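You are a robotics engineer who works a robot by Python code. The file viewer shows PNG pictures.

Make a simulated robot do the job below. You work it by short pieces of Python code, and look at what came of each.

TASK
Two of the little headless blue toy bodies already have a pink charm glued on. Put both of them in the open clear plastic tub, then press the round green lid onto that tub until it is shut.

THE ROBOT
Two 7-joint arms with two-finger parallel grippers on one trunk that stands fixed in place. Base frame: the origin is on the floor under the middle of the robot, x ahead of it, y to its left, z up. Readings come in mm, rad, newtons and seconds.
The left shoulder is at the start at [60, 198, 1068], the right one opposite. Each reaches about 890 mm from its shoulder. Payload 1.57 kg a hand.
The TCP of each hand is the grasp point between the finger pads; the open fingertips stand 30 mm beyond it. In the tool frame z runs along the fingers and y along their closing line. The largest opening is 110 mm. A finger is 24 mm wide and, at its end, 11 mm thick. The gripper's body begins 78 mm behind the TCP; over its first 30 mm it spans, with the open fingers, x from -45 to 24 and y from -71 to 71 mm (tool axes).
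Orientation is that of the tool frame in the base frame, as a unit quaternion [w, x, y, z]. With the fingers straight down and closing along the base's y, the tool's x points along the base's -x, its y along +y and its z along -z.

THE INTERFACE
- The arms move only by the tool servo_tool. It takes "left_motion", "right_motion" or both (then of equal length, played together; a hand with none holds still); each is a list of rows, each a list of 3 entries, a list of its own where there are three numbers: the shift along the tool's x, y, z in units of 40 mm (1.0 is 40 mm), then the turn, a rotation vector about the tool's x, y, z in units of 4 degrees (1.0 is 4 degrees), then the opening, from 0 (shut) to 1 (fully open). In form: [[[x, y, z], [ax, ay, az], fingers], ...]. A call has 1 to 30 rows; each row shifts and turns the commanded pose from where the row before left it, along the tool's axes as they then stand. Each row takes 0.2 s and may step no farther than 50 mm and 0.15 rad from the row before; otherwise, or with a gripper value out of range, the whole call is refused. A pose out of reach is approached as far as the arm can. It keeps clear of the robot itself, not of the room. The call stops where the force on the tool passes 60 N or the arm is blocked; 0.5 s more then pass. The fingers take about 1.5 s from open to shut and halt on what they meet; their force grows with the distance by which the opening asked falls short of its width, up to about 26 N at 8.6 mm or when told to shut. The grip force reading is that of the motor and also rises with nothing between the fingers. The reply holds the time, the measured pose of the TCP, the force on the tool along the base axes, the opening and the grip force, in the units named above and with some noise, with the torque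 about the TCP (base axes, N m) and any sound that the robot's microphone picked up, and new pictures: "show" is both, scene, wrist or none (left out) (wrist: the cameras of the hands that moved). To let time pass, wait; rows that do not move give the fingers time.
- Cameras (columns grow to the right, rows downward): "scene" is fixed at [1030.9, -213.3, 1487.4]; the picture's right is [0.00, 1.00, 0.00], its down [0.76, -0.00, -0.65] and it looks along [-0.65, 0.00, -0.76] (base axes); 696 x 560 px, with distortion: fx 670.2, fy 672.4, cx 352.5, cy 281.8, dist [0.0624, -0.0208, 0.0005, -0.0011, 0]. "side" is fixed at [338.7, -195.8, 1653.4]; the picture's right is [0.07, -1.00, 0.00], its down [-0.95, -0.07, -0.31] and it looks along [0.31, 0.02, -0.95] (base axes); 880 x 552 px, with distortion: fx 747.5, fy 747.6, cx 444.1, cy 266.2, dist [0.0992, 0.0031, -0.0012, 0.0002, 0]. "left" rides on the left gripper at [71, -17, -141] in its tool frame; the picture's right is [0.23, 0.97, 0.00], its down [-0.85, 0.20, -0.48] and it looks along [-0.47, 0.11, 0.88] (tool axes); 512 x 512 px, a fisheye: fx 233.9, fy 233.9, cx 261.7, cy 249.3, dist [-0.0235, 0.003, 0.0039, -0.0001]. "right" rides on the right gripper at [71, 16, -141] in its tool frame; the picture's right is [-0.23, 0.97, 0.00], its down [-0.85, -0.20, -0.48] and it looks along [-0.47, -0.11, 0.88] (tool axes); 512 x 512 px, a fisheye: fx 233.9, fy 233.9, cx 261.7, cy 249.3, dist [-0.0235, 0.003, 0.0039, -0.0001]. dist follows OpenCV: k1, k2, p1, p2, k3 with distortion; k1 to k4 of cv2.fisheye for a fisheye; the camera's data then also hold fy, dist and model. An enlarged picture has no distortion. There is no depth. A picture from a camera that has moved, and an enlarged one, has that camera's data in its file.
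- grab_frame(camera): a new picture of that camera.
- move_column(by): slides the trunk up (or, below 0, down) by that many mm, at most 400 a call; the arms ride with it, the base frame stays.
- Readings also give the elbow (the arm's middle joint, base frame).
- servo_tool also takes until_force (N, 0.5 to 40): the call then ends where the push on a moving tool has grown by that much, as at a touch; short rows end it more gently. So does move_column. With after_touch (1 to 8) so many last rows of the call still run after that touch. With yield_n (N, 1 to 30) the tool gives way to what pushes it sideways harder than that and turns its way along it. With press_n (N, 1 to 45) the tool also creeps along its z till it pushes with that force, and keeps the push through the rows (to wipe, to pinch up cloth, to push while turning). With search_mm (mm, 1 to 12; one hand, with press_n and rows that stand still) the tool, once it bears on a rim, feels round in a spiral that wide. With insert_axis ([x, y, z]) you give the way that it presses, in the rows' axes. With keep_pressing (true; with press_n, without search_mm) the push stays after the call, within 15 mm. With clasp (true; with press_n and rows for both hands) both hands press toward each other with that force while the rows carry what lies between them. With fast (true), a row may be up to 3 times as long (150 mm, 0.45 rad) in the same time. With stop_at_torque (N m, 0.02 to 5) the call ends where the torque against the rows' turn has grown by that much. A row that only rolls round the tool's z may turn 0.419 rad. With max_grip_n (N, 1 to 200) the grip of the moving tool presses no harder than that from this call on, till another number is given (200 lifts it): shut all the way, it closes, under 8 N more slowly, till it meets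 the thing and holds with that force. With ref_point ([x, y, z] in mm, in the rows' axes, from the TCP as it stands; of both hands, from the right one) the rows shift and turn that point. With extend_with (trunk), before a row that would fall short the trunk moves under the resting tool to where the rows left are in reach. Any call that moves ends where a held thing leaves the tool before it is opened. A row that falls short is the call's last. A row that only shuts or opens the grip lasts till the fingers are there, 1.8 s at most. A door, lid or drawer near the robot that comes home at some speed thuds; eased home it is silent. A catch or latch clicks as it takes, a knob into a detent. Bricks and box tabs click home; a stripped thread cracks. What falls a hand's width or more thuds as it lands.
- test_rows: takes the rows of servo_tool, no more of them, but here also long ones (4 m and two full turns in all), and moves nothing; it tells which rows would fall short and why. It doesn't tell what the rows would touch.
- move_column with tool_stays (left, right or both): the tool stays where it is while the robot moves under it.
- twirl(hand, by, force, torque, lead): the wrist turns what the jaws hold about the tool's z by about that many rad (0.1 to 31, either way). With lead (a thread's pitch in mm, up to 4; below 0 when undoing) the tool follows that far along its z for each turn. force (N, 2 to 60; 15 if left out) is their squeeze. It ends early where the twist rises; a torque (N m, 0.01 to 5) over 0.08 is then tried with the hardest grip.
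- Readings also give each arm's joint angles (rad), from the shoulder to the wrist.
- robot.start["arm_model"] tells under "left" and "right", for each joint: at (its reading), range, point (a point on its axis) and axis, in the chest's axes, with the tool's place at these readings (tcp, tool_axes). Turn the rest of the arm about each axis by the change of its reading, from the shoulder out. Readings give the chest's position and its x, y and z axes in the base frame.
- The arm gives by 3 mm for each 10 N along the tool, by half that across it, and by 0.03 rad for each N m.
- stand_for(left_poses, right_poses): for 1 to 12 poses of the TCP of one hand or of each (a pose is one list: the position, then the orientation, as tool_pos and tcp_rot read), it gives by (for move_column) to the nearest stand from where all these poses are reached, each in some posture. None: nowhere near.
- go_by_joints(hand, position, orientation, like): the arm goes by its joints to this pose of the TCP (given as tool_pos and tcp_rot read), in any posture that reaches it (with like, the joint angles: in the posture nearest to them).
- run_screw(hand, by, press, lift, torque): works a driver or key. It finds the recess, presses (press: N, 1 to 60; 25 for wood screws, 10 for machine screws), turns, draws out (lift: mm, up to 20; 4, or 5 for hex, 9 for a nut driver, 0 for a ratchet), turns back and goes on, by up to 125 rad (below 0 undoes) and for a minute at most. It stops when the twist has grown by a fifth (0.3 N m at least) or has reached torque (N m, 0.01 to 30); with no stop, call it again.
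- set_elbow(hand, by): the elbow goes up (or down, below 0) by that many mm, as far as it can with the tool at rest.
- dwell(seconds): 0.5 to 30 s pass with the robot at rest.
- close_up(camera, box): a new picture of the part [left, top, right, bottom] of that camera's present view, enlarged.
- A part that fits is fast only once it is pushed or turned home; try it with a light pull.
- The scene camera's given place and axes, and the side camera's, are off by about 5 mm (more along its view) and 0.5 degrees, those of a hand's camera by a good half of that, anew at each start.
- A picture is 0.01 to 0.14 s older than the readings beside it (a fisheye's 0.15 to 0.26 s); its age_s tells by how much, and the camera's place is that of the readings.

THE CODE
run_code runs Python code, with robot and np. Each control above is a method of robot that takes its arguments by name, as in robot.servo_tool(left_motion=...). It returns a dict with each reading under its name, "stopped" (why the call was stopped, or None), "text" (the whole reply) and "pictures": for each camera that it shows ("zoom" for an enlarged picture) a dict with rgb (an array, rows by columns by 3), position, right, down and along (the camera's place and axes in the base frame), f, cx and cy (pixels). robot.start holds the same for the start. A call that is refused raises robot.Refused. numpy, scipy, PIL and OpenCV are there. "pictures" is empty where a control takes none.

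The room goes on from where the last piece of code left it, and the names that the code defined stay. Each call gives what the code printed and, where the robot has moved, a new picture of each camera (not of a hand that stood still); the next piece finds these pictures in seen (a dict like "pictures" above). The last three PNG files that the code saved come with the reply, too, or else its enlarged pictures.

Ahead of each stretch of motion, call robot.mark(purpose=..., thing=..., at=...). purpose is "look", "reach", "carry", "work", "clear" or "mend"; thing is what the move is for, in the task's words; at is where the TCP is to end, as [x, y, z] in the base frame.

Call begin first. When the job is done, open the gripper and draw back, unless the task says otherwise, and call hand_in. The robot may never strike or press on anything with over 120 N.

Request:
begin()

```text
The code runs in /workdir/runs/start0.
clock: 0.0
left_tool_pos: [459.4, -50.0, 1028.8]
left_tcp_rot: [-0.001, 0.0, 1.0, 0.001]
left_wrist_force: [0.0, 0.4, 0.1]
left_moment: [0.01, -0.02, 0.04]
left_opening: 110.1
left_finger_force: 0.2
left_joint angles: [-0.887, 0.572, -0.323, 1.543, -0.122, 1.253, 0.644]
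left_elbow: [193.6, 145.7, 1343.5]
right_tool_pos: [340.2, -312.7, 1067.4]
right_tcp_rot: [-0.001, 0.0, 1.0, 0.0]
right_wrist_force: [0.8, -0.4, -0.4]
right_moment: [-0.01, 0.0, -0.01]
right_opening: 110.0
right_finger_force: 0.0
right_joint angles: [0.784, -0.356, 0.553, 2.084, -0.161, 1.278, -0.211]
right_elbow: [18.5, -236.1, 1372.9]
trunk travel left (down, up): [-516.0, 74.0]
chest position: [0.6, -0.8, 1067.9]
chest axes: [[1.0, 0.0, -0.0011], [0.0, 1.0, 0.0008], [0.0011, -0.0008, 1.0]]
at 0 s; pictures: scene, right, left, side
```

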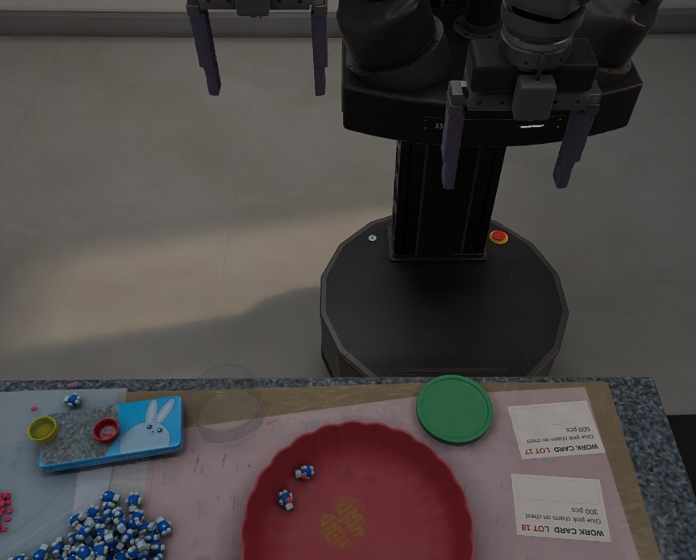

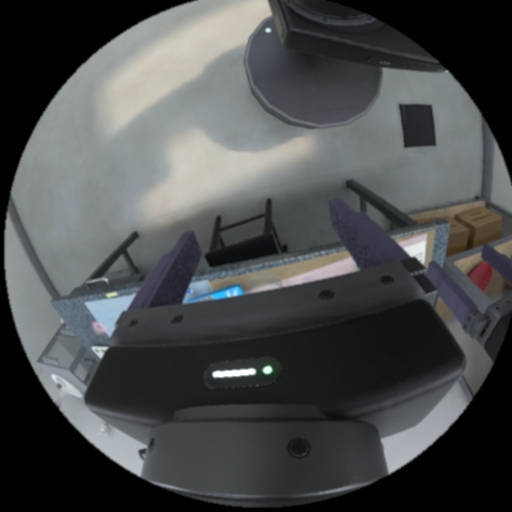

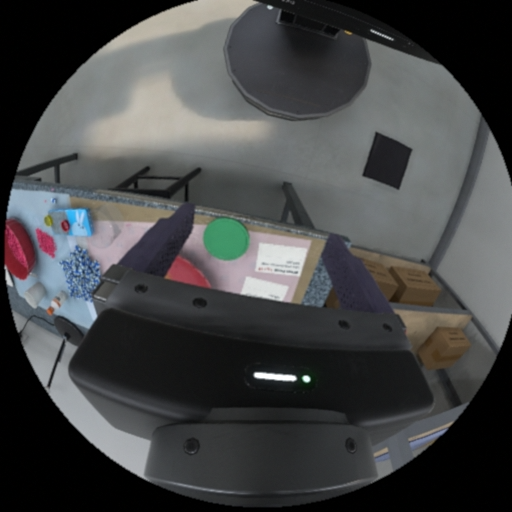

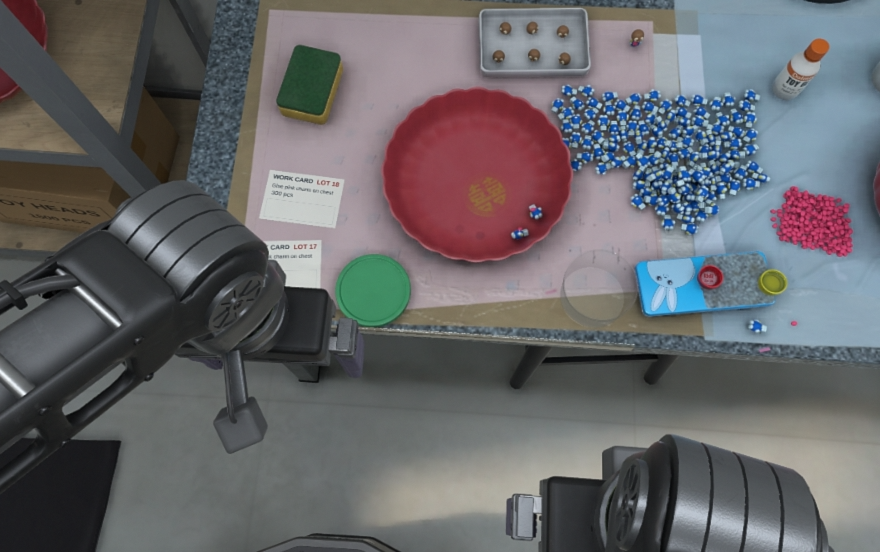

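```python
from PIL import Image
import cv2, json
def save(p,name): Image.fromarray(np.asarray(p['rgb']).astype(np.uint8)).save(name)
print(robot.start.keys())
Z={}
for nm,cam,box in [('a','side',[490,185,560,255]),('b','scene',[260,450,330,520]),('c','side',[545,230,665,350])]:
    r=robot.close_up(camera=cam,box=box)
    Z[nm]=r['pictures']['zoom']
    print({k:v for k,v in Z[nm].items() if k!='rgb'}, Z[nm]['rgb'].shape)
    save(Z[nm],nm+'.png')
print(r['text'])
```

```text
dict_keys(['stopped', 'text', 'clock', 'left_tool_pos', 'left_tcp_rot', 'left_wrist_force', 'left_moment', 'left_opening', 'left_finger_force', 'left_joint angles', 'left_elbow', 'right_tool_pos', 'right_tcp_rot', 'right_wrist_force', 'right_moment', 'right_opening', 'right_finger_force', 'right_joint angles', 'right_elbow', 'trunk travel left (down, up)', 'chest position', 'chest axes', 'pictures', 'arm_model'])
{'position': array([ 338.7, -195.8, 1653.4]), 'right': array([ 0.0691, -0.9976,  0.    ]), 'down': array([-0.9473, -0.0656, -0.3136]), 'along': array([ 0.3128,  0.0217, -0.9496]), 'f': 5870.2, 'cx': -194.1, 'cy': 636.1, 'age_s': 0.039} (548, 880, 3)
{'position': array([1030.9, -213.3, 1487.4]), 'right': array([0.0022, 1.    , 0.    ]), 'down': array([ 0.7588, -0.0016, -0.6513]), 'along': array([-0.6513,  0.0014, -0.7588]), 'f': 5477.7, 'cx': 814.4, 'cy': -1363.0, 'age_s': 0.024} (562, 696, 3)
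{'position': array([ 338.7, -195.8, 1653.4]), 'right': array([ 0.0691, -0.9976,  0.    ]), 'down': array([-0.9473, -0.0656, -0.3136]), 'along': array([ 0.3128,  0.0217, -0.9496]), 'f': 3425.3, 'cx': -292.2, 'cy': 165.4, 'age_s': 0.039} (548, 880, 3)
4.58 times; it has an f, cx and cy of its own
at 0 s; pictures: a.png, b.png, c.png
```

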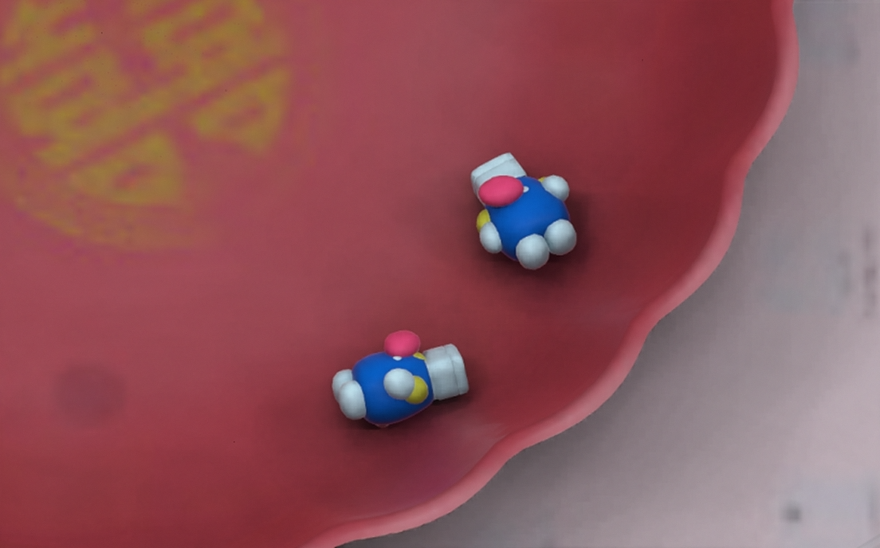

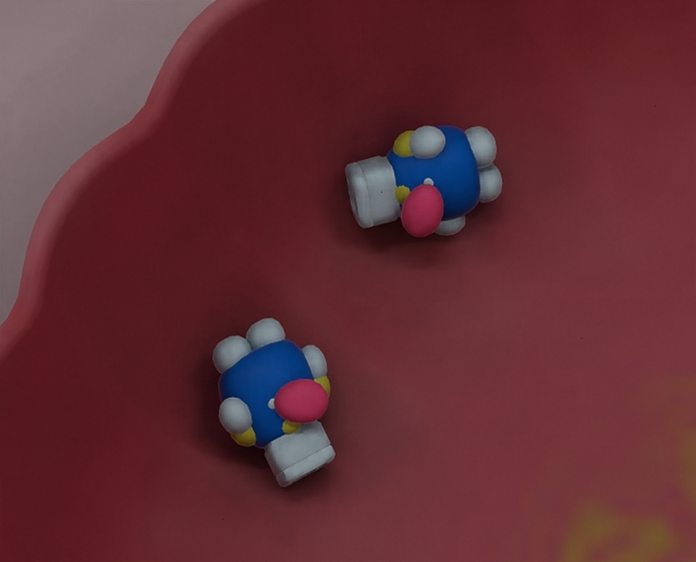

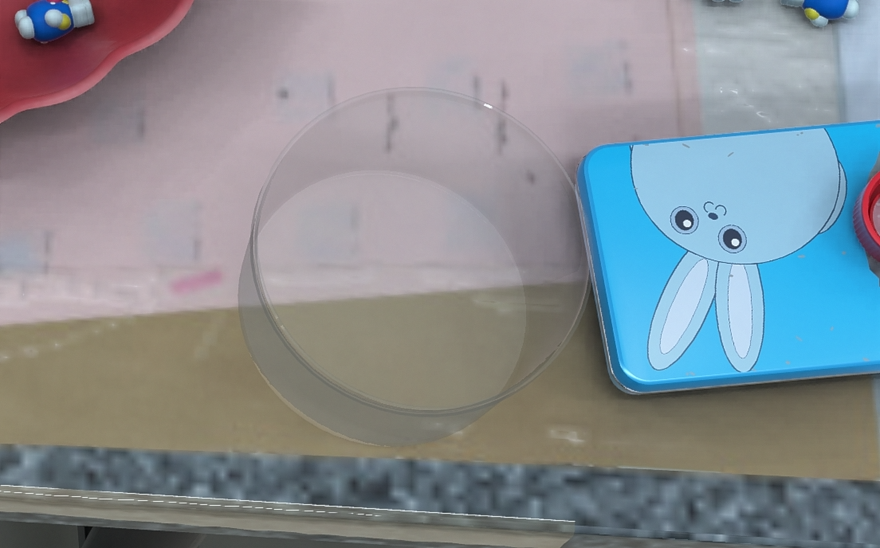

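```python
for nm,cam,box in [('d','scene',[175,350,290,460]),('e','scene',[400,355,510,460]),('f','side',[315,240,430,340])]:
    r=robot.close_up(camera=cam,box=box)
    Z[nm]=r['pictures']['zoom']
    print({k:v for k,v in Z[nm].items() if k in('f','cx','cy')}, Z[nm]['rgb'].shape)
    im=Z[nm]['rgb'].astype(float)
    if cam=='scene': im=np.clip(im*1.7,0,255)
    Image.fromarray(im.astype(np.uint8)).save(nm+'.png')
```

```text
{'f': 3451.2, 'cx': 962.3, 'cy': -347.9} (562, 696, 3)
{'f': 3618.2, 'cx': -203.6, 'cy': -392.4} (562, 696, 3)
{'f': 4101.9, 'cx': 831.7, 'cy': 143.5} (548, 880, 3)
at 0 s; pictures: d.png, e.png, f.png
```

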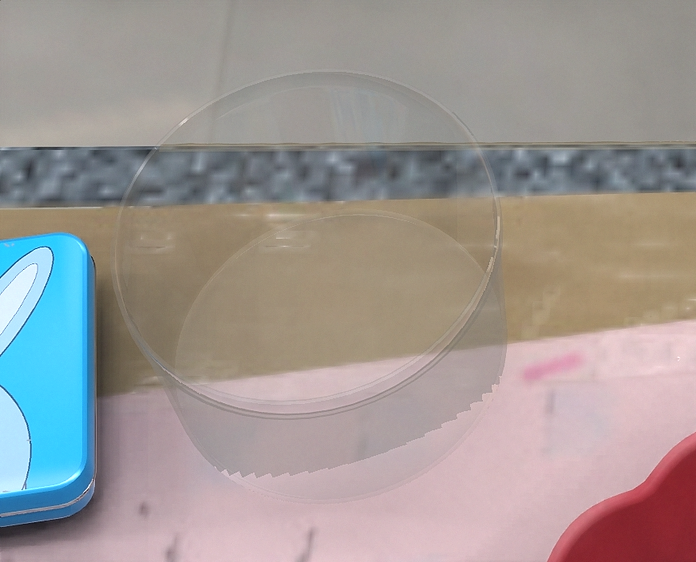

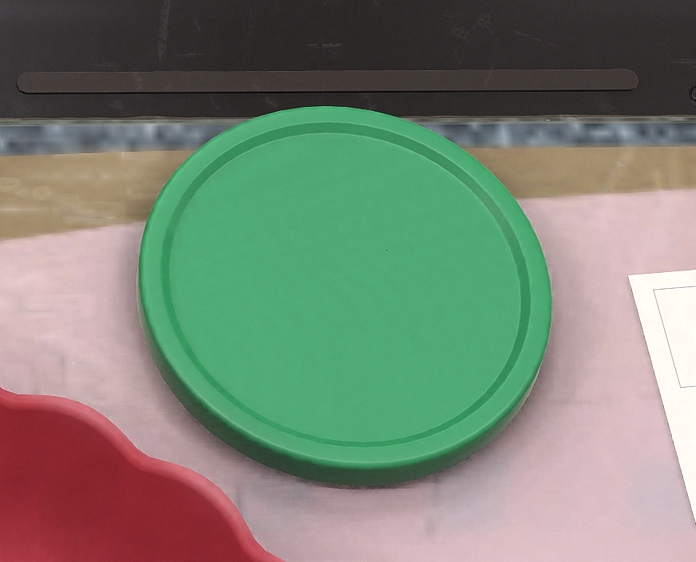

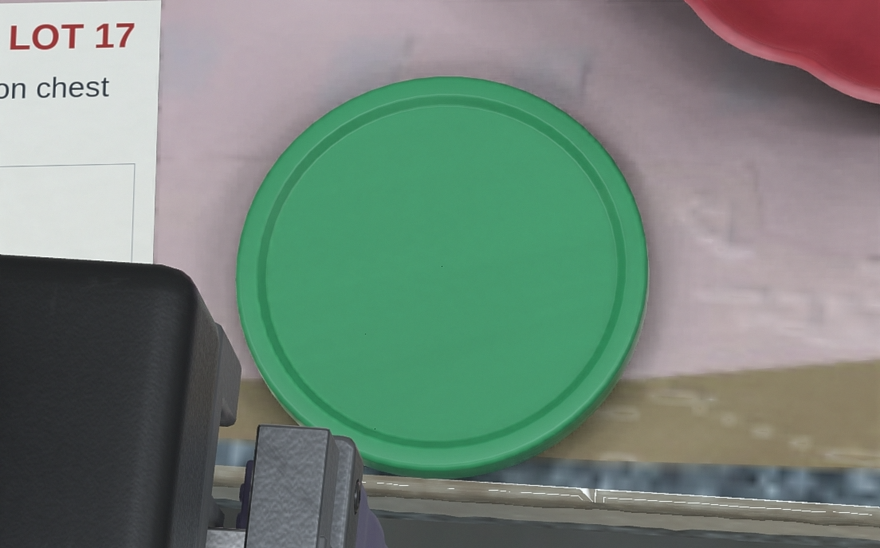

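```python
def ray(p,u,v):
    d=np.array(p['along'])+np.array(p['right'])*(u-p['cx'])/p['f']+np.array(p['down'])*(v-p['cy'])/p['f']
    return np.array(p['position'],float), d/np.linalg.norm(d)
def tri(*rays):
    A=np.zeros((3,3));b=np.zeros(3)
    for o,d in rays:
        M=np.eye(3)-np.outer(d,d);A+=M;b+=M@o
    x=np.linalg.solve(A,b)
    return x.round(1),[round(float(np.linalg.norm(np.cross(x-o,d))),1) for o,d in rays]
def onz(p,u,v,z):
    o,d=ray(p,u,v);return o+d*(z-o[2])/d[2]
def proj(p,X):
    X=np.atleast_2d(X)-np.array(p['position'])
    z=X@np.array(p['along'])
    return np.c_[p['cx']+p['f']*(X@np.array(p['right']))/z,p['cy']+p['f']*(X@np.array(p['down']))/z]
print('charmA',tri(ray(Z['a'],402,343),ray(Z['b'],422,210)))
print('charmB',tri(ray(Z['a'],501,190),ray(Z['b'],301,401)))
print('bodyA',tri(ray(Z['a'],391,388),ray(Z['b'],437,174)))
print('bodyB',tri(ray(Z['a'],527,217),ray(Z['b'],267,391)))
print('handA',tri(ray(Z['a'],398,384),ray(Z['b'],428,142)))
print('footB',tri(ray(Z['a'],533,252),ray(Z['b'],265,335)),tri(ray(Z['a'],561,237),ray(Z['b'],232,353)))
print('handB',tri(ray(Z['a'],490,238),ray(Z['b'],313,361)),tri(ray(Z['a'],554,189),ray(Z['b'],235,414)))
print('lid',tri(ray(Z['f'],441,270),ray(Z['e'],346,285)))
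print('tub top',tri(ray(Z['c'],421,249),ray(Z['d'],308,243)))
print('tub bot',tri(ray(Z['c'],382,308),ray(Z['d'],341,358)))
print('pink mark',tri(ray(Z['c'],196,282),ray(Z['d'],553,367)))
for nm,cam,box in [('g','side',[540,70,780,240]),('h','side',[720,290,820,360]),('i','side',[370,70,590,275])]:
    r=robot.close_up(camera=cam,box=box)
    Z[nm]=r['pictures']['zoom']; save(Z[nm],nm+'.png')
print(robot.start['arm_model'])
```

```text
charmA (array([ 693.4, -268.9,  751.1]), [0.6, 0.6])
charmB (array([ 721.5, -284.4,  751.5]), [0.5, 0.5])
bodyA (array([ 686.5, -267.5,  748. ]), [0.8, 0.8])
bodyB (array([ 718.5, -289.4,  747.8]), [0.3, 0.3])
handA (array([ 684.7, -268.3,  754.7]), [0.6, 0.6])
footB (array([ 711.4, -290.1,  750.1]), [0.5, 0.5]) (array([ 714.2, -294.6,  750.6]), [0.6, 0.6])
handB (array([ 714.3, -283.3,  748. ]), [0.4, 0.4]) (array([ 722.8, -293.4,  750.2]), [0.4, 0.4])
lid (array([601.4, -85.6, 744.1]), [1.4, 1.4])
tub top (array([ 612.9, -364.6,  790.2]), [0.3, 0.3])
tub bot (array([ 612.3, -364.6,  735.4]), [0.4, 0.4])
pink mark (array([ 615.8, -312.4,  737.1]), [0.5, 0.5])
{'left': {'at': [-0.88593, 0.57212, -0.32306, 1.54217, -0.12147, 1.25297, 0.64385], 'range': [[-2.25147, 2.25147], [-1.46608, 2.05949], [-2.56563, 2.56563], [0.03491, 2.56563], [-2.86234, 2.86234], [-1.41372, 1.41372], [-3.00197, 3.00197]], 'point': [[59.0, 144.2, -150.4], [58.9, 199.2, 0.1], [90.4, 189.6, 86.5], [191.1, 146.5, 275.6], [284.1, 82.1, 276.3], [457.3, -47.8, 205.4], [457.4, -47.9, 135.4]], 'axis': [[-0.001, 0.3436, 0.9391], [0.7748, 0.594, -0.2165], [-0.3414, 0.1048, -0.9341], [0.5657, 0.8166, -0.1151], [-0.7601, 0.5704, 0.3112], [0.6003, 0.7998, 0.0001], [-0.0012, 0.0008, 1.0]], 'slides': [False, False, False, False, False, False, False], 'tcp': [457.6, -48.0, -37.6],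 'tool_axes': [[-1.0, 0.0, -0.0012], [0.0, 1.0, -0.0008], [0.0012, -0.0008, -1.0]]}, 'right': {'at': [0.78435, -0.3564, 0.55275, 2.08462, -0.16127, 1.2781, -0.21206], 'range': [[-2.25147, 2.25147], [-1.46608, 2.05949], [-2.56563, 2.56563], [0.03491, 2.56563], [-2.86234, 2.86234], [-1.41372, 1.41372], [-3.00197, 3.00197]], 'point': [[59.0, -142.8, -150.2], [58.9, -197.6, 0.5], [35.9, -205.8, 89.6], [16.2, -235.2, 305.3], [125.4, -264.6, 308.6], [338.7, -310.6, 243.2], [338.8, -310.6, 173.2]], 'axis': [[0.001, 0.3422, -0.9396], [0.7062, 0.6651, 0.243], [-0.248, -0.0891, 0.9647], [0.2528, 0.9553, 0.1532], [0.9364, -0.2017, -0.2874], [0.2104, 0.9776, -0.0006], [0.0011, -0.0008, -1.0]], 'slides': [False, False, False, False, False, False, False], 'tcp': [339.0, -310.8, 0.1], 'tool_axes': [[-1.0, 0.0, -0.0011], [0.0, 1.0, -0.0008], [0.0011, -0.0008, -1.0]]}}
at 0 s; pictures: g.png, h.png, i.png
```

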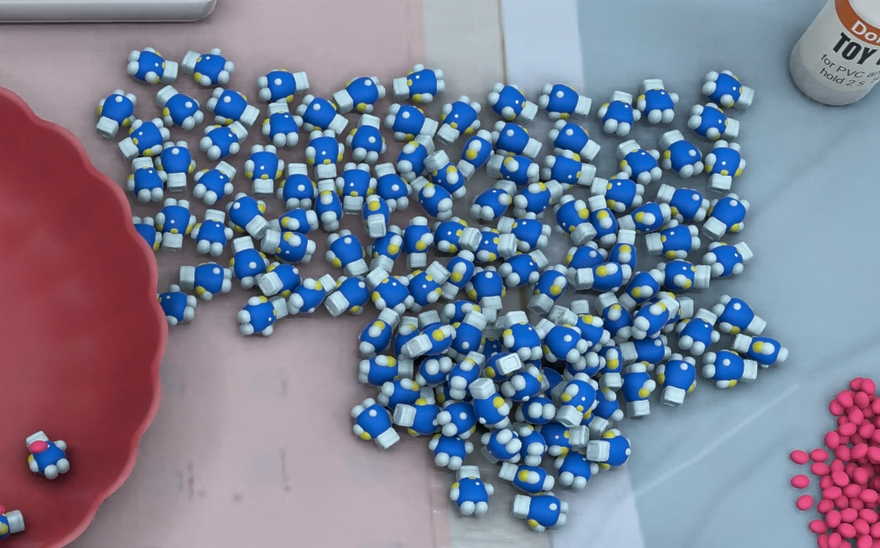

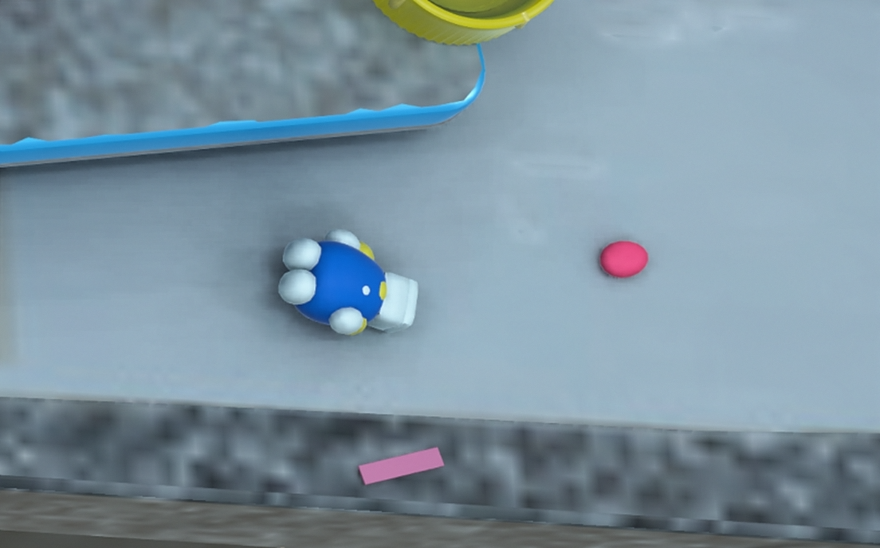

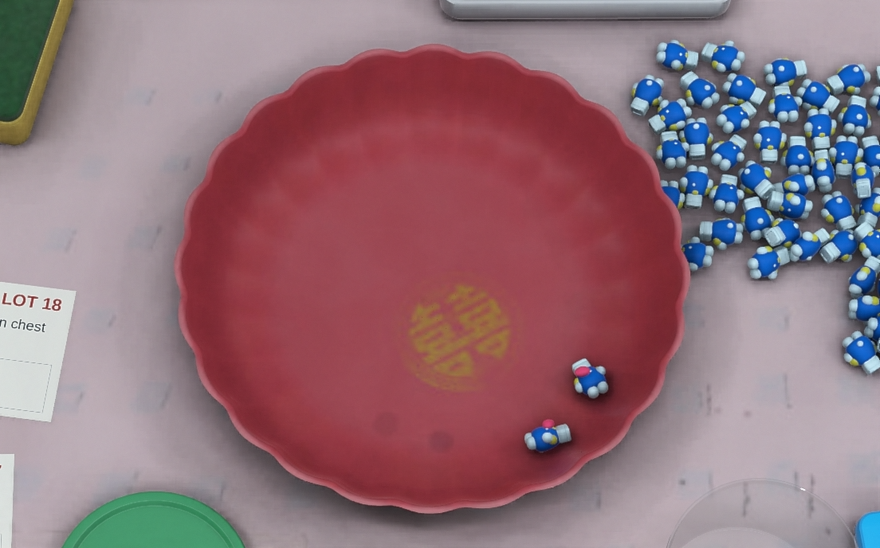

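```python
from scipy.optimize import least_squares
def circfit(P):
    P=np.array(P)[:,:2]
    A=np.c_[2*P,np.ones(len(P))];s=np.linalg.lstsq(A,(P**2).sum(1),rcond=None)[0]
    r=np.sqrt(s[2]+s[0]**2+s[1]**2)
    return s[:2].round(2),round(r,2),round(float(np.std(np.linalg.norm(P-s[:2],axis=1))),2)
def fit3(obs,x0):
    def res(x):
        return np.concatenate([[np.linalg.norm(onz(p,u,v,x[2])[:2]-x[:2])-x[3] for u,v in pts] for p,pts in obs])
    s=least_squares(res,x0,loss='soft_l1',f_scale=0.5);return s.x.round(2),np.std(s.fun).round(2)
tc=[(412,87),(488,104),(560,161),(590,255),(552,358),(490,402),(425,413),(340,390),(281,338),(252,245),(275,168),(330,111)]
td=[(325,70),(184,121),(133,182),(115,258),(160,367),(215,406),(290,417),(400,385),(470,322),(501,225),(480,148),(420,94)]
print('tub',fit3([(Z['c'],tc),(Z['d'],td)],[613,-365,790,44]))
r=robot.close_up(camera='scene',box=[230,405,490,560]);Z['j']=r['pictures']['zoom']
def redmask(p):
    im=p['rgb'].astype(int);m=((im[...,0]>1.5*im[...,1])&(im[...,0]>1.3*im[...,2])).astype(np.uint8)
    cs,_=cv2.findContours(m,cv2.RETR_EXTERNAL,cv2.CHAIN_APPROX_NONE);c=max(cs,key=cv2.contourArea)[:,0]
    return c
ci=redmask(Z['i'])[::10];cj=redmask(Z['j']);cj=cj[cj[:,1]<440][::10]
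print('dish',fit3([(Z['i'],ci),(Z['j'],cj)],[750,-210,770,120]))
Image.fromarray(np.clip(Z['j']['rgb']*2.0,0,255).astype(np.uint8)).save('j.png')
print(tri(ray(Z['i'],461,337),ray(Z['j'],*proj(Z['j'],onz(dict(robot.start['pictures']['scene']),342,523,738))[0])))
print({k:v for k,v in robot.start['pictures']['right'].items() if k!='rgb'})
r=robot.close_up(camera='scene',box=[420,60,620,220]);Z['k']=r['pictures']['zoom'];Image.fromarray(np.clip(Z['k']['rgb']*2.5,0,255).astype(np.uint8)).save('k.png')
r=robot.close_up(camera='scene',box=[170,0,350,140]);Z['l']=r['pictures']['zoom'];Image.fromarray(np.clip(Z['l']['rgb']*2.5,0,255).astype(np.uint8)).save('l.png')
for nm,h in(('k','left'),('l','right')):
    t=np.array(robot.start[h+'_tool_pos'])
    print(h,proj(Z[nm],[t+[0,55,-30],t+[0,-55,-30]]))
```

```text
tub (array([ 612.65, -364.23,  792.3 ,   44.95]), np.float64(0.82))
dish (array([ 758.59, -208.29,  776.88,  121.71]), np.float64(1.14))
(array([ 743.6, -225.3,  733.2]), [0.7, 0.7])
{'position': array([ 269.8, -295. , 1207.8]), 'right': array([2.264e-01, 9.740e-01, 6.000e-04]), 'down': array([ 0.8565, -0.1993,  0.4761]), 'along': array([ 0.4638, -0.1073, -0.8794]), 'f': 233.9, 'cx': 261.7, 'cy': 249.3, 'fy': 233.9, 'dist': array([-0.0235,  0.003 ,  0.0039, -0.0001]), 'model': 'fisheye', 'age_s': 0.197}
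left [[451.33148578 407.35292567]
 [103.05339858 407.83441656]]
right [[553.45416367 333.82033732]
 [190.56640985 334.25263708]]
at 0 s; pictures: j.png, k.png, l.png
```

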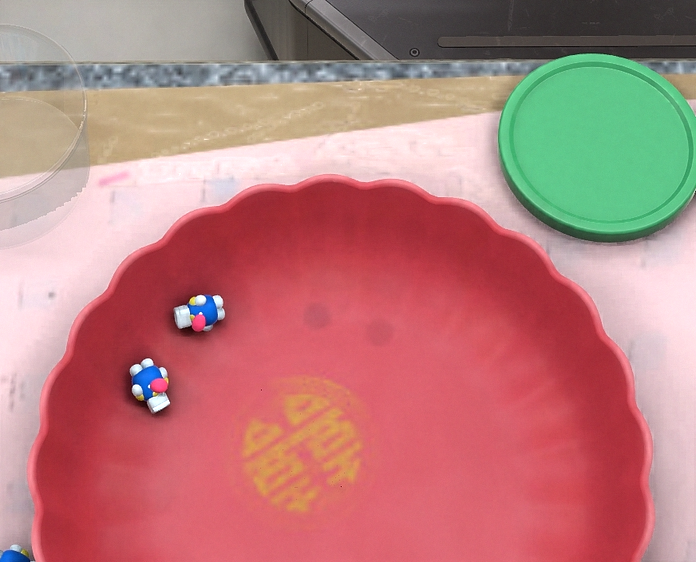

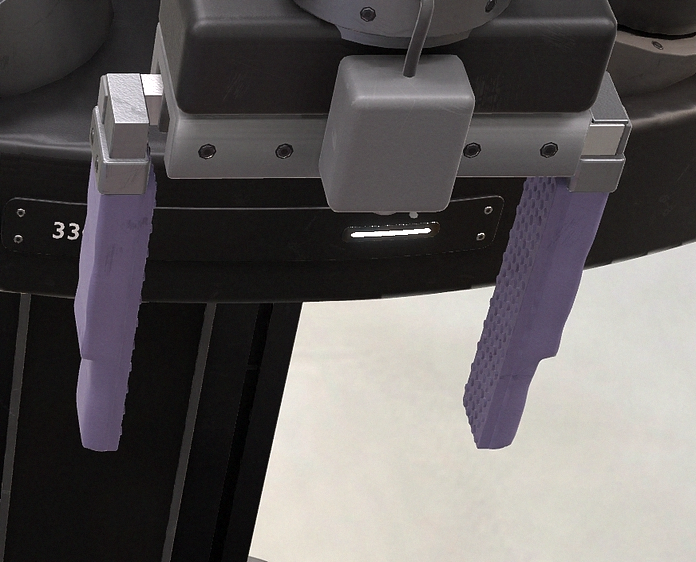

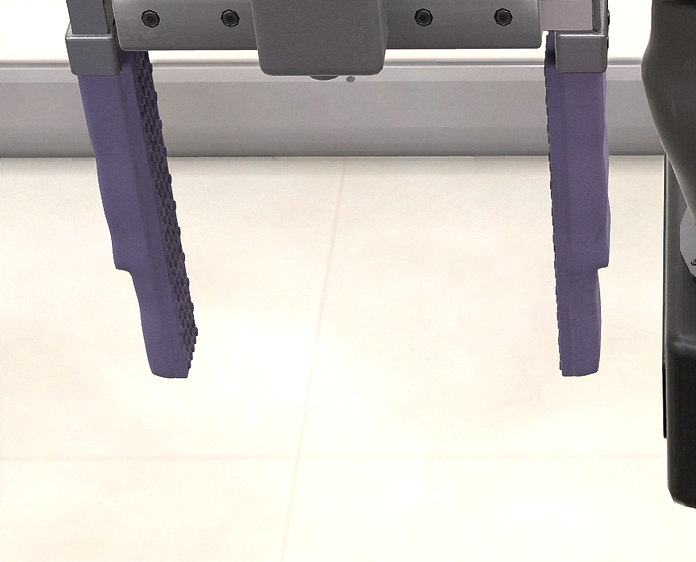

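```python
a,b=Z['a'],Z['b']
print('A feet',tri(ray(a,344,383),ray(b,487,184)),tri(ray(a,352,401),ray(b,479,147)),'neck',tri(ray(a,461,369),ray(b,354,195)))
print('B neck',tri(ray(a,492,169),ray(b,306,468)))
print('spots',tri(ray(Z['i'],386,423),ray(Z['j'],381,331)),tri(ray(Z['i'],441,441),ray(Z['j'],316,316)))
print('logo',tri(ray(Z['i'],461,337),ray(Z['j'],304,448)))
def ortho(p,z,c,half,res):
    n=int(2*half/res); g=(np.arange(n)-n/2)*res
    X=c[0]-g[:,None]+0*g[None,:];Y=c[1]-g[None,:]+0*g[:,None]
    uv=proj(p,np.c_[X.ravel(),Y.ravel(),np.full(X.size,z)]).astype(np.float32)
    return cv2.remap(np.asarray(p['rgb']).astype(np.uint8),uv[:,0].reshape(n,n),uv[:,1].reshape(n,n),cv2.INTER_LINEAR)
for nm in 'ij':
    o=ortho(Z[nm],739,[758.6,-208.3],150,0.35)
    g=o[...,1].astype(float);lo,hi=(30,85) if nm=='i' else (15,60)
    g=np.clip((cv2.GaussianBlur(g,(0,0),1.5)-lo)/(hi-lo),0,1)*255
    g=cv2.cvtColor(g.astype(np.uint8),cv2.COLOR_GRAY2RGB);n=g.shape[0]
    for R in(80,90,100): 
        for t in np.arange(0,6.28,0.1): cv2.circle(g,(int(n/2+R/.35*np.cos(t)),int(n/2+R/.35*np.sin(t))),1,(255,0,0),-1)
    Image.fromarray(g).save('o'+nm+'.png')
```

```text
A feet (array([ 687.4, -260.1,  746.6]), [0.6, 0.6]) (array([ 683.2, -261.3,  749.7]), [0.6, 0.6]) neck (array([ 690.2, -278.9,  749.2]), [0.6, 0.6])
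B neck (array([ 728.2, -283.6,  744.5]), [0.3, 0.3])
spots (array([ 692.6, -190.5,  740.7]), [1.2, 1.2]) (array([ 685.3, -218.3,  740.1]), [0.6, 0.6])
logo (array([ 742.3, -224.3,  736.2]), [1.6, 1.6])
at 0 s; pictures: oi.png, oj.png
```

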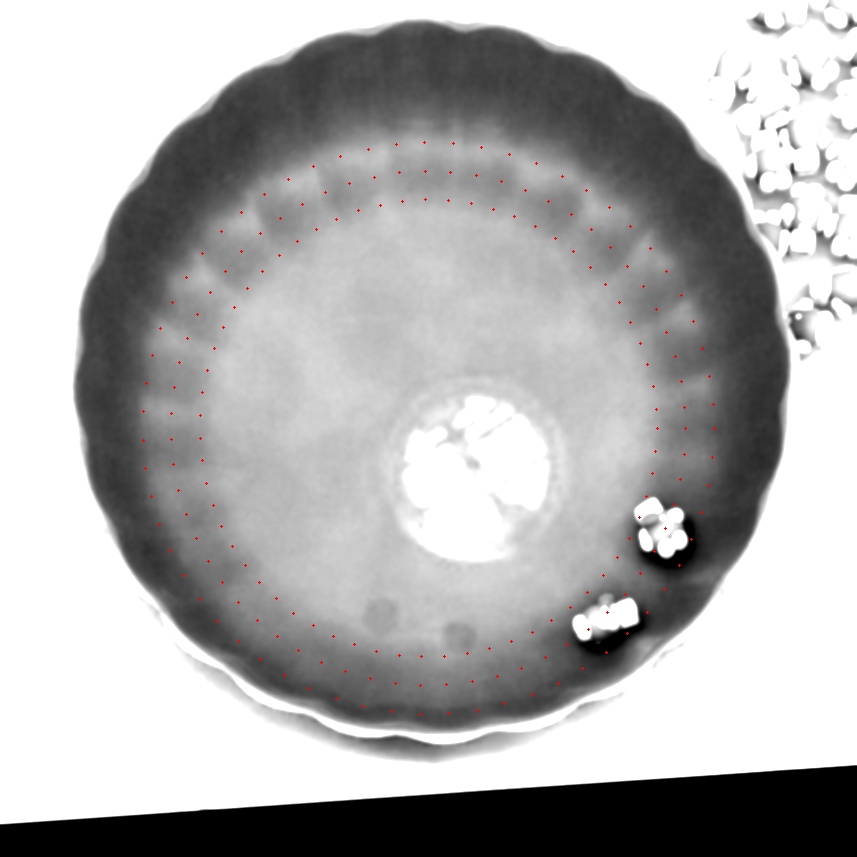

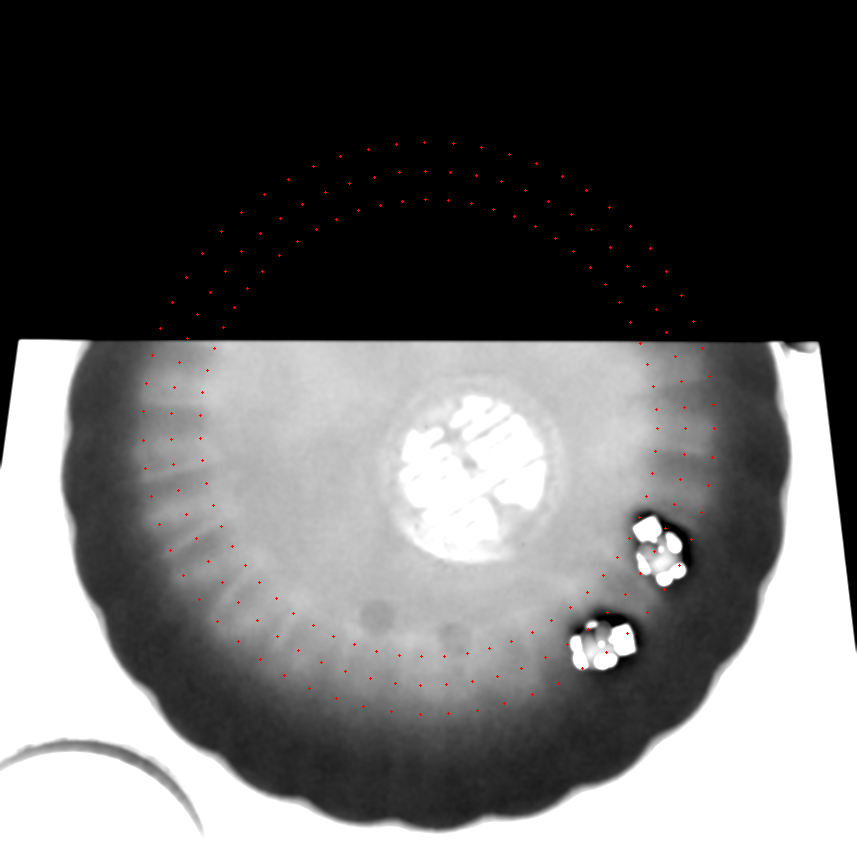

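```python
def zoom(nm,cam,box,gain=1.0,sv=True):
    r=robot.close_up(camera=cam,box=[int(x) for x in box]);Z[nm]=r['pictures']['zoom']
    if sv: Image.fromarray(np.clip(Z[nm]['rgb']*float(gain),0,255).astype(np.uint8)).save(nm+'.png')
    return Z[nm]
p=zoom('m','right',[315,185,395,265],1.8);print({k:v for k,v in p.items() if k!='rgb'})
zoom('n','scene',[20,375,100,435],1.8)
zoom('o','left',[0,205,80,295],1.3)
```

```text
{'position': array([ 269.8, -295. , 1207.8]), 'right': array([2.264e-01, 9.740e-01, 6.000e-04]), 'down': array([ 0.8565, -0.1993,  0.4761]), 'along': array([ 0.4638, -0.1073, -0.8794]), 'f': 1175.2, 'cx': -273.4, 'cy': 400.4, 'age_s': 0.197}
at 0 s; pictures: m.png, n.png, o.png
```

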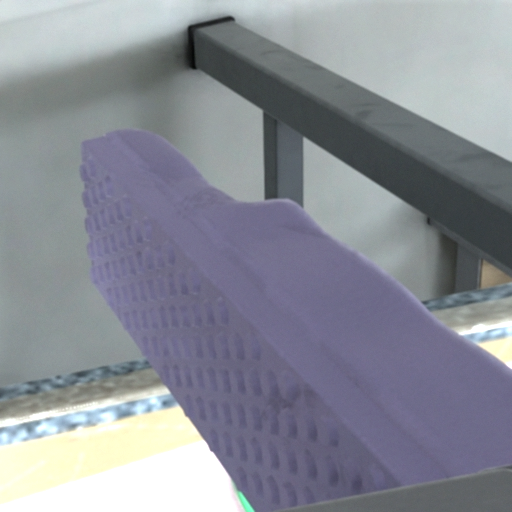

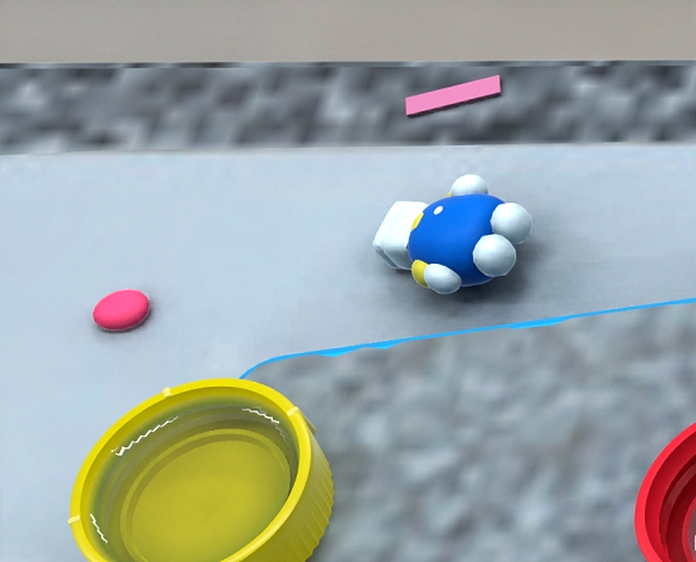

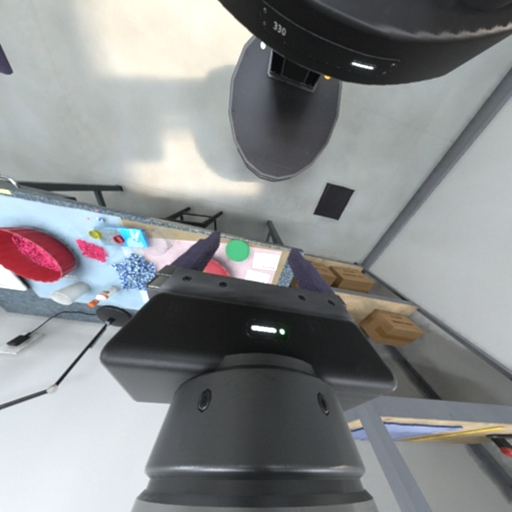

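```python
from scipy.spatial.transform import Rotation as Ro, Slerp
h,n=Z['h'],Z['n']
print('ref body',tri(ray(h,340,283),ray(n,458,240)),'feet',tri(ray(h,301,255),ray(n,494,255)),tri(ray(h,297,287),ray(n,511,223)),'hands',tri(ray(h,342,243),ray(n,442,278)),tri(ray(h,346,321),ray(n,469,189)),'charm',tri(ray(h,624,259),ray(n,121,310)),'neck',tri(ray(h,411,303),ray(n,388,234)))
def Rq(q): return Ro.from_quat([q[1],q[2],q[3],q[0]])
def qR(R): q=R.as_quat();return [float(q[3]),float(q[0]),float(q[1]),float(q[2])]
R0=Rq([0,0,1,0])
S=robot.start
def totool(X,st): return Rq(st['right_tcp_rot']).inv().apply(np.array(X)-np.array(st['right_tool_pos']))
for uv in [(82,143),(86,200),(92,278),(150,362),(250,510)]:
    o,d=ray(Z['m'],*uv);o=totool(o,S);d=Rq(S['right_tcp_rot']).inv().apply(d)
    print(uv,(o+d*(55.3-o[1])/d[1]).round(1))
def ori(zdir,ydir):
    z=np.array(zdir,float);z/=np.linalg.norm(z);y=np.array(ydir,float);y-=z*(y@z);y/=np.linalg.norm(y)
    return Ro.from_matrix(np.c_[np.cross(y,z),y,z])
def row(p0,Ra,p1,Rb,g):
    return [(Ra.inv().apply(np.array(p1)-np.array(p0))/40).tolist(),(np.degrees((Ra.inv()*Rb).as_rotvec())/4).tolist(),float(g)]
for nm,tip,yd in [('A',[688,-267,742],[-.63,.77,0]),('B',[720,-286,742],[-.9,.44,0])]:
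  for lean in (0,4,8,12):
    R=ori([np.sin(np.radians(lean)),0,-np.cos(np.radians(lean))],yd);p=np.array(tip)-R.apply([0,0,30])
    r=robot.test_rows(right_motion=[row(S['right_tool_pos'],R0,p+[0,0,100],R,.3),row(p+[0,0,100],R,p,R,.3)])
    print(nm,lean,r['text'])
```

```text
ref body (array([ 587.3, -563. ,  743.8]), [0.3, 0.3]) feet (array([ 590.9, -556.4,  745.7]), [0.3, 0.3]) (array([ 585.7, -555.4,  745.7]), [0.3, 0.3]) hands (array([ 593.7, -563.5,  744.2]), [0.3, 0.3]) (array([ 580.5, -562.5,  746.4]), [0.3, 0.3]) charm (array([ 595.7, -610.1,  738.9]), [0.3, 0.3]) neck (array([ 585.3, -574.4,  742.1]), [0.1, 0.1])
(82, 143) [14.2 55.3 19.8]
(86, 200) [ 5.6 55.3 20.4]
(92, 278) [-7.  55.3 21. ]
(150, 362) [-7.4 55.3 -5.9]
(250, 510) [ -8.2  55.3 -38.5]
A 0 every row is in reach
A 4 every row is in reach
A 8 every row is in reach
A 12 every row is in reach
B 0 right hand would fall short: row 1, 2 (row 1: joint 6 at its end (1 is at the shoulder); short by 33.0 mm and 0.087 rad; no clear posture reaches the last pose from here; it does with the tool turned by [-0.227, -0.471, 0.0] rad about the base axes; with extend_with the robot looks for a place from which the rows are in reach)
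B 4 every row is in reach
B 8 every row is in reach
B 12 every row is in reach
at 0 s; pictures: scene, side
```

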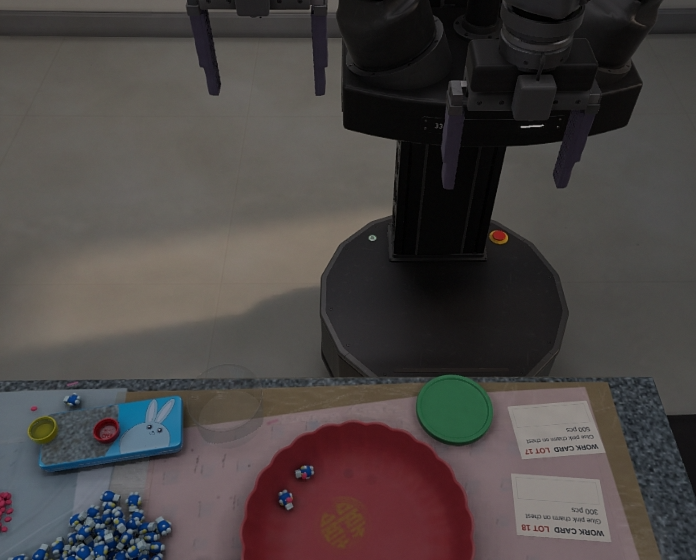

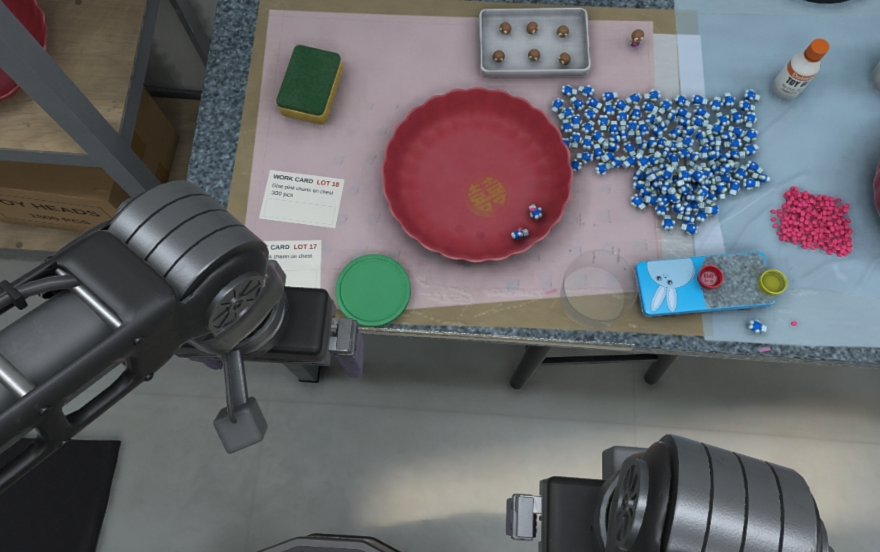

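```python
ST=dict(S)
def upd(r):
    for k,v in r.items():
        if k!='pictures': ST[k]=v
    return r
def pose(h='right'): return np.array(ST[h+'_tool_pos'],float),Rq(ST[h+'_tcp_rot'])
def bez(P,t):
    P=[np.array(p,float) for p in P]
    while len(P)>1: P=[(1-t)*P[i]+t*P[i+1] for i in range(len(P)-1)]
    return P[0]
def path(ctrl,R1,g0,g1,h='right',step=38,n=None,start=None,gspan=(0,1),rspan=(0,1)):
    p0,Ra=start if start else pose(h)
    ts=np.linspace(0,1,300);C=np.array([bez([p0]+list(ctrl),t) for t in ts])
    L=np.r_[0,np.cumsum(np.linalg.norm(np.diff(C,axis=0),axis=1))]
    ang=(Ra.inv()*R1).magnitude()/(rspan[1]-rspan[0])
    if n is None: n=int(max(3,np.ceil(1.5*L[-1]/step),np.ceil(1.5*ang/0.13)))
    sl=Slerp([0,1],Ro.concatenate([Ra,R1]));rows=[];pp,RR=p0,Ra
    for i in range(1,n+1):
        u=i/n;s=3*u*u-2*u**3
        p=np.array([np.interp(s*L[-1],L,C[:,k]) for k in range(3)])
        R=sl(float(np.clip((s-rspan[0])/(rspan[1]-rspan[0]),0,1)))
        gs=np.clip((u-gspan[0])/(gspan[1]-gspan[0]),0,1)
        rows.append(row(pp,RR,p,R,(g0+(g1-g0)*gs)/110));pp,RR=p,R
    return rows
def rep(r):
    upd(r);print({k:r.get(k) for k in('stopped','clock','right_tool_pos','right_tcp_rot','right_wrist_force','right_moment','right_opening','right_finger_force','right_joint angles','chest position')})
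RA=ori([0,0,-1],[-.6,.8,0])
hov=np.array([688,-266,825.])
rr=path([[600,-278,990],[688,-266,910],hov],RA,110,33,gspan=(0.2,0.9))
lr=path([[420,140,1045]],R0,110,110,h='left',n=len(rr))
print(len(rr),robot.test_rows(right_motion=rr,left_motion=lr)['text'])
t=robot.test_rows(right_motion=rr,left_motion=lr)['text']
if 'every row' in t:
    robot.mark(purpose='reach',thing='blue toy body with a pink charm',at=hov.tolist())
    r=robot.servo_tool(right_motion=rr,left_motion=lr);upd(r);print(r['text'])
```

```text
18 every row is in reach
clock: 4.7
left_tool_pos: [419.1, 141.3, 1045.6]
left_tcp_rot: [0.0, 0.0, 1.0, 0.0]
left_wrist_force: [-0.4, -0.2, 0.4]
left_moment: [-0.03, -0.03, 0.04]
left_opening: 110.1
left_finger_force: 0.2
left_joint angles: [-0.766, 0.098, -0.442, 1.941, -0.305, 1.241, 0.443]
left_elbow: [117.6, 274.1, 1366.5]
right_tool_pos: [688.0, -266.6, 827.3]
right_tcp_rot: [0.002, -0.313, 0.95, 0.0]
right_wrist_force: [-0.8, -0.2, -0.2]
right_moment: [-0.01, 0.02, -0.02]
right_opening: 34.0
right_finger_force: 0.1
right_joint angles: [0.223, 1.187, 0.356, 0.698, -0.705, 1.311, -0.532]
right_elbow: [353.8, -279.9, 1127.9]
left joints allow a turn about the tool's z of: [3.491, -2.618]
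right joints allow a turn about the tool's z of: [3.665, -2.443]
trunk travel left (down, up): [-516.0, 74.0]
chest position: [2.1, -0.2, 1068.4]
chest axes: [[1.0, 0.0, -0.002], [0.0, 1.0, 0.0002], [0.002, -0.0002, 1.0]]
at 5 s; pictures: scene, right, left, side
```

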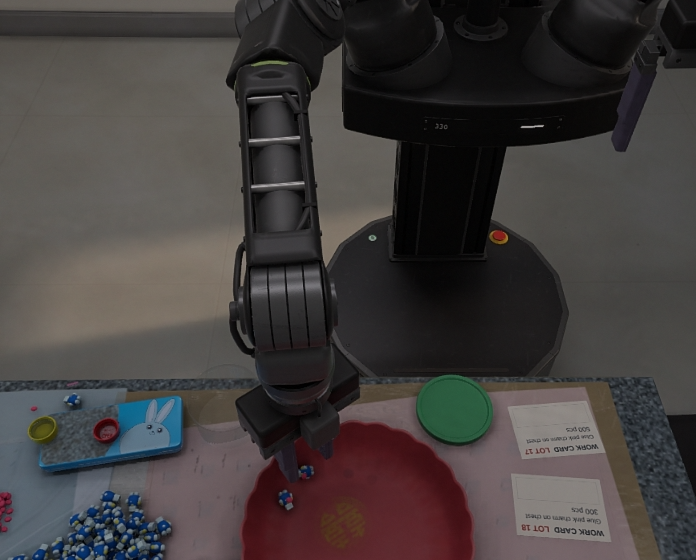

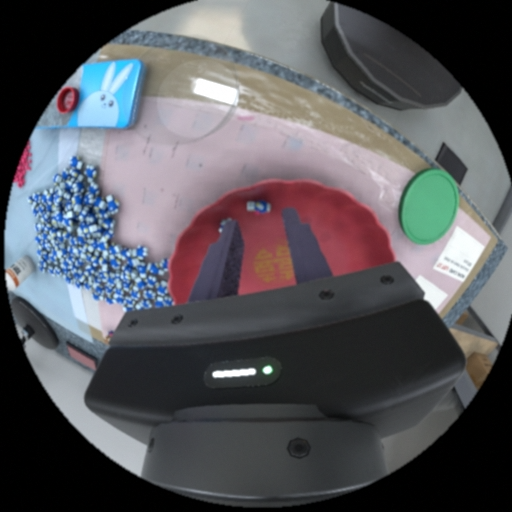

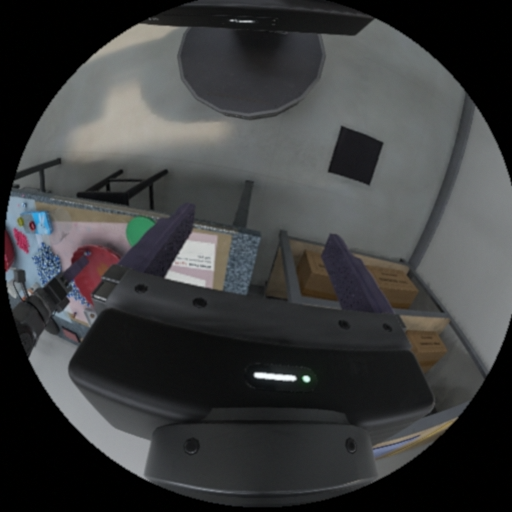

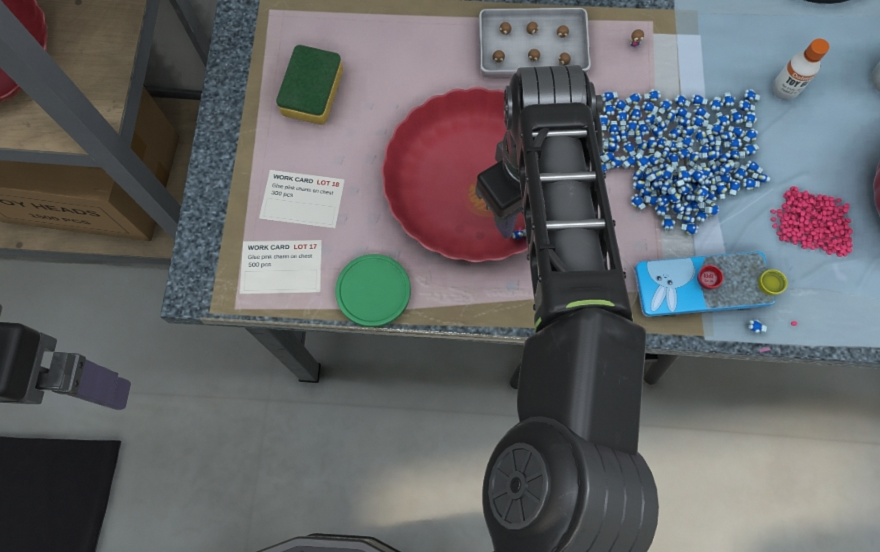

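```python
H1=dict(ST)
zoom('r1','right',[210,170,320,280],1.3);zoom('s1','scene',[262,430,352,515],2.2);zoom('t1','side',[470,195,560,265],1.5)
print({k:v for k,v in Z['r1'].items() if k!='rgb'})
def tips(st,w=11):
    p=np.array(st['right_tool_pos']);R=Rq(st['right_tcp_rot']);g=st['right_opening']/2
    return p+R.apply([[w,g,30],[-w,g,30],[w,-g,30],[-w,-g,30]])
for k in('r1','s1','t1'): print(k,proj(Z[k],tips(ST)).round(0).tolist())
print(proj(Z['r1'],[[686.5,-267.5,748],[684.7,-268.3,754.7],[718.5,-289.4,747.8]]))
```

```text
{'position': array([ 621. , -294.5,  967.2]), 'right': array([-0.3973,  0.9177, -0.0011]), 'down': array([0.8036, 0.3484, 0.4826]), 'along': array([ 0.4433,  0.1909, -0.8759]), 'f': 1021.7, 'cx': 239.7, 'cy': 372.0, 'age_s': 0.192}
r1 [[316.0, 192.0], [339.0, 305.0], [127.0, 234.0], [160.0, 342.0]]
s1 [[373.0, 51.0], [448.0, 147.0], [204.0, 162.0], [277.0, 261.0]]
t1 [[438.0, 299.0], [359.0, 188.0], [617.0, 190.0], [538.0, 80.0]]
[[235.16430029 174.40948506]
 [234.90039526 175.29174972]
 [ 93.53403096 260.6757214 ]]
at 5 s; pictures: r1.png, s1.png, t1.png
```

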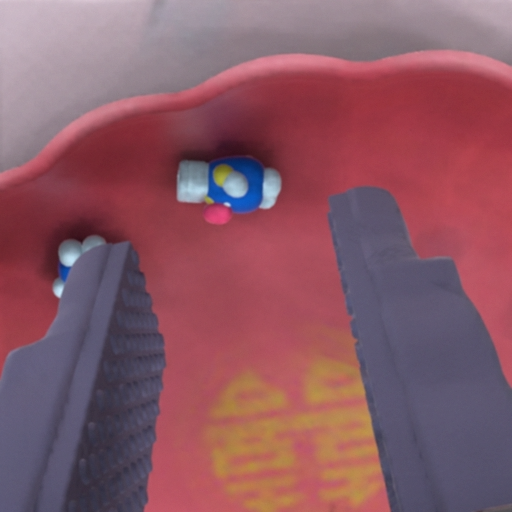

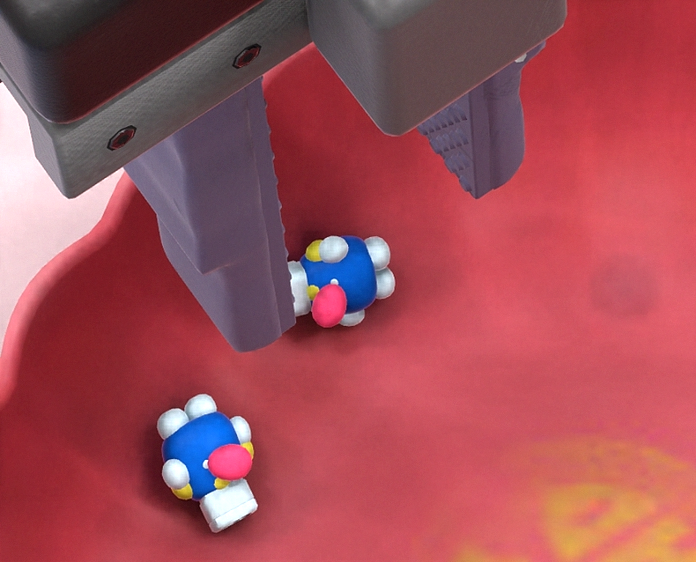

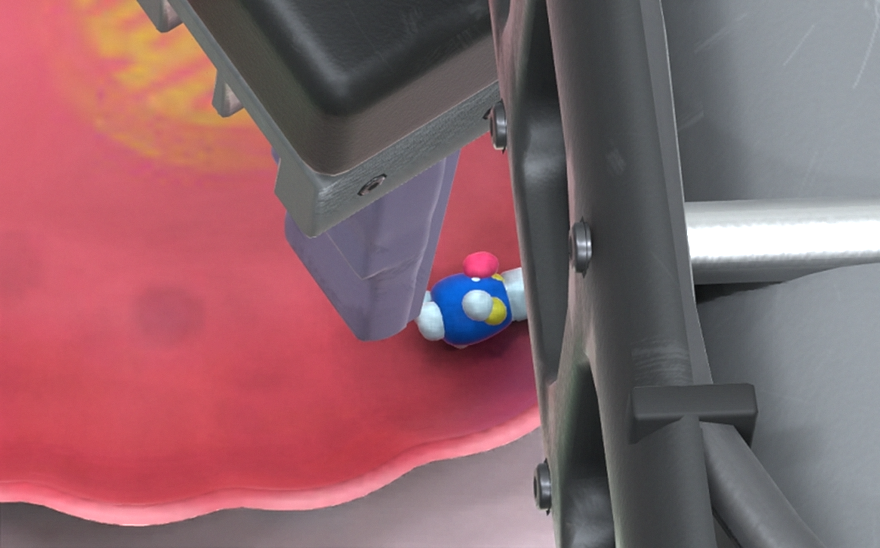

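```python
zoom('r2','right',[150,50,250,150],1.0);zoom('r3','right',[75,55,150,135],1.0);zoom('f2','side',[315,240,430,340],1.0,sv=False);zoom('tin','scene',[105,385,195,465],1.7)
```

```text
at 5 s; pictures: r2.png, r3.png, tin.png
```

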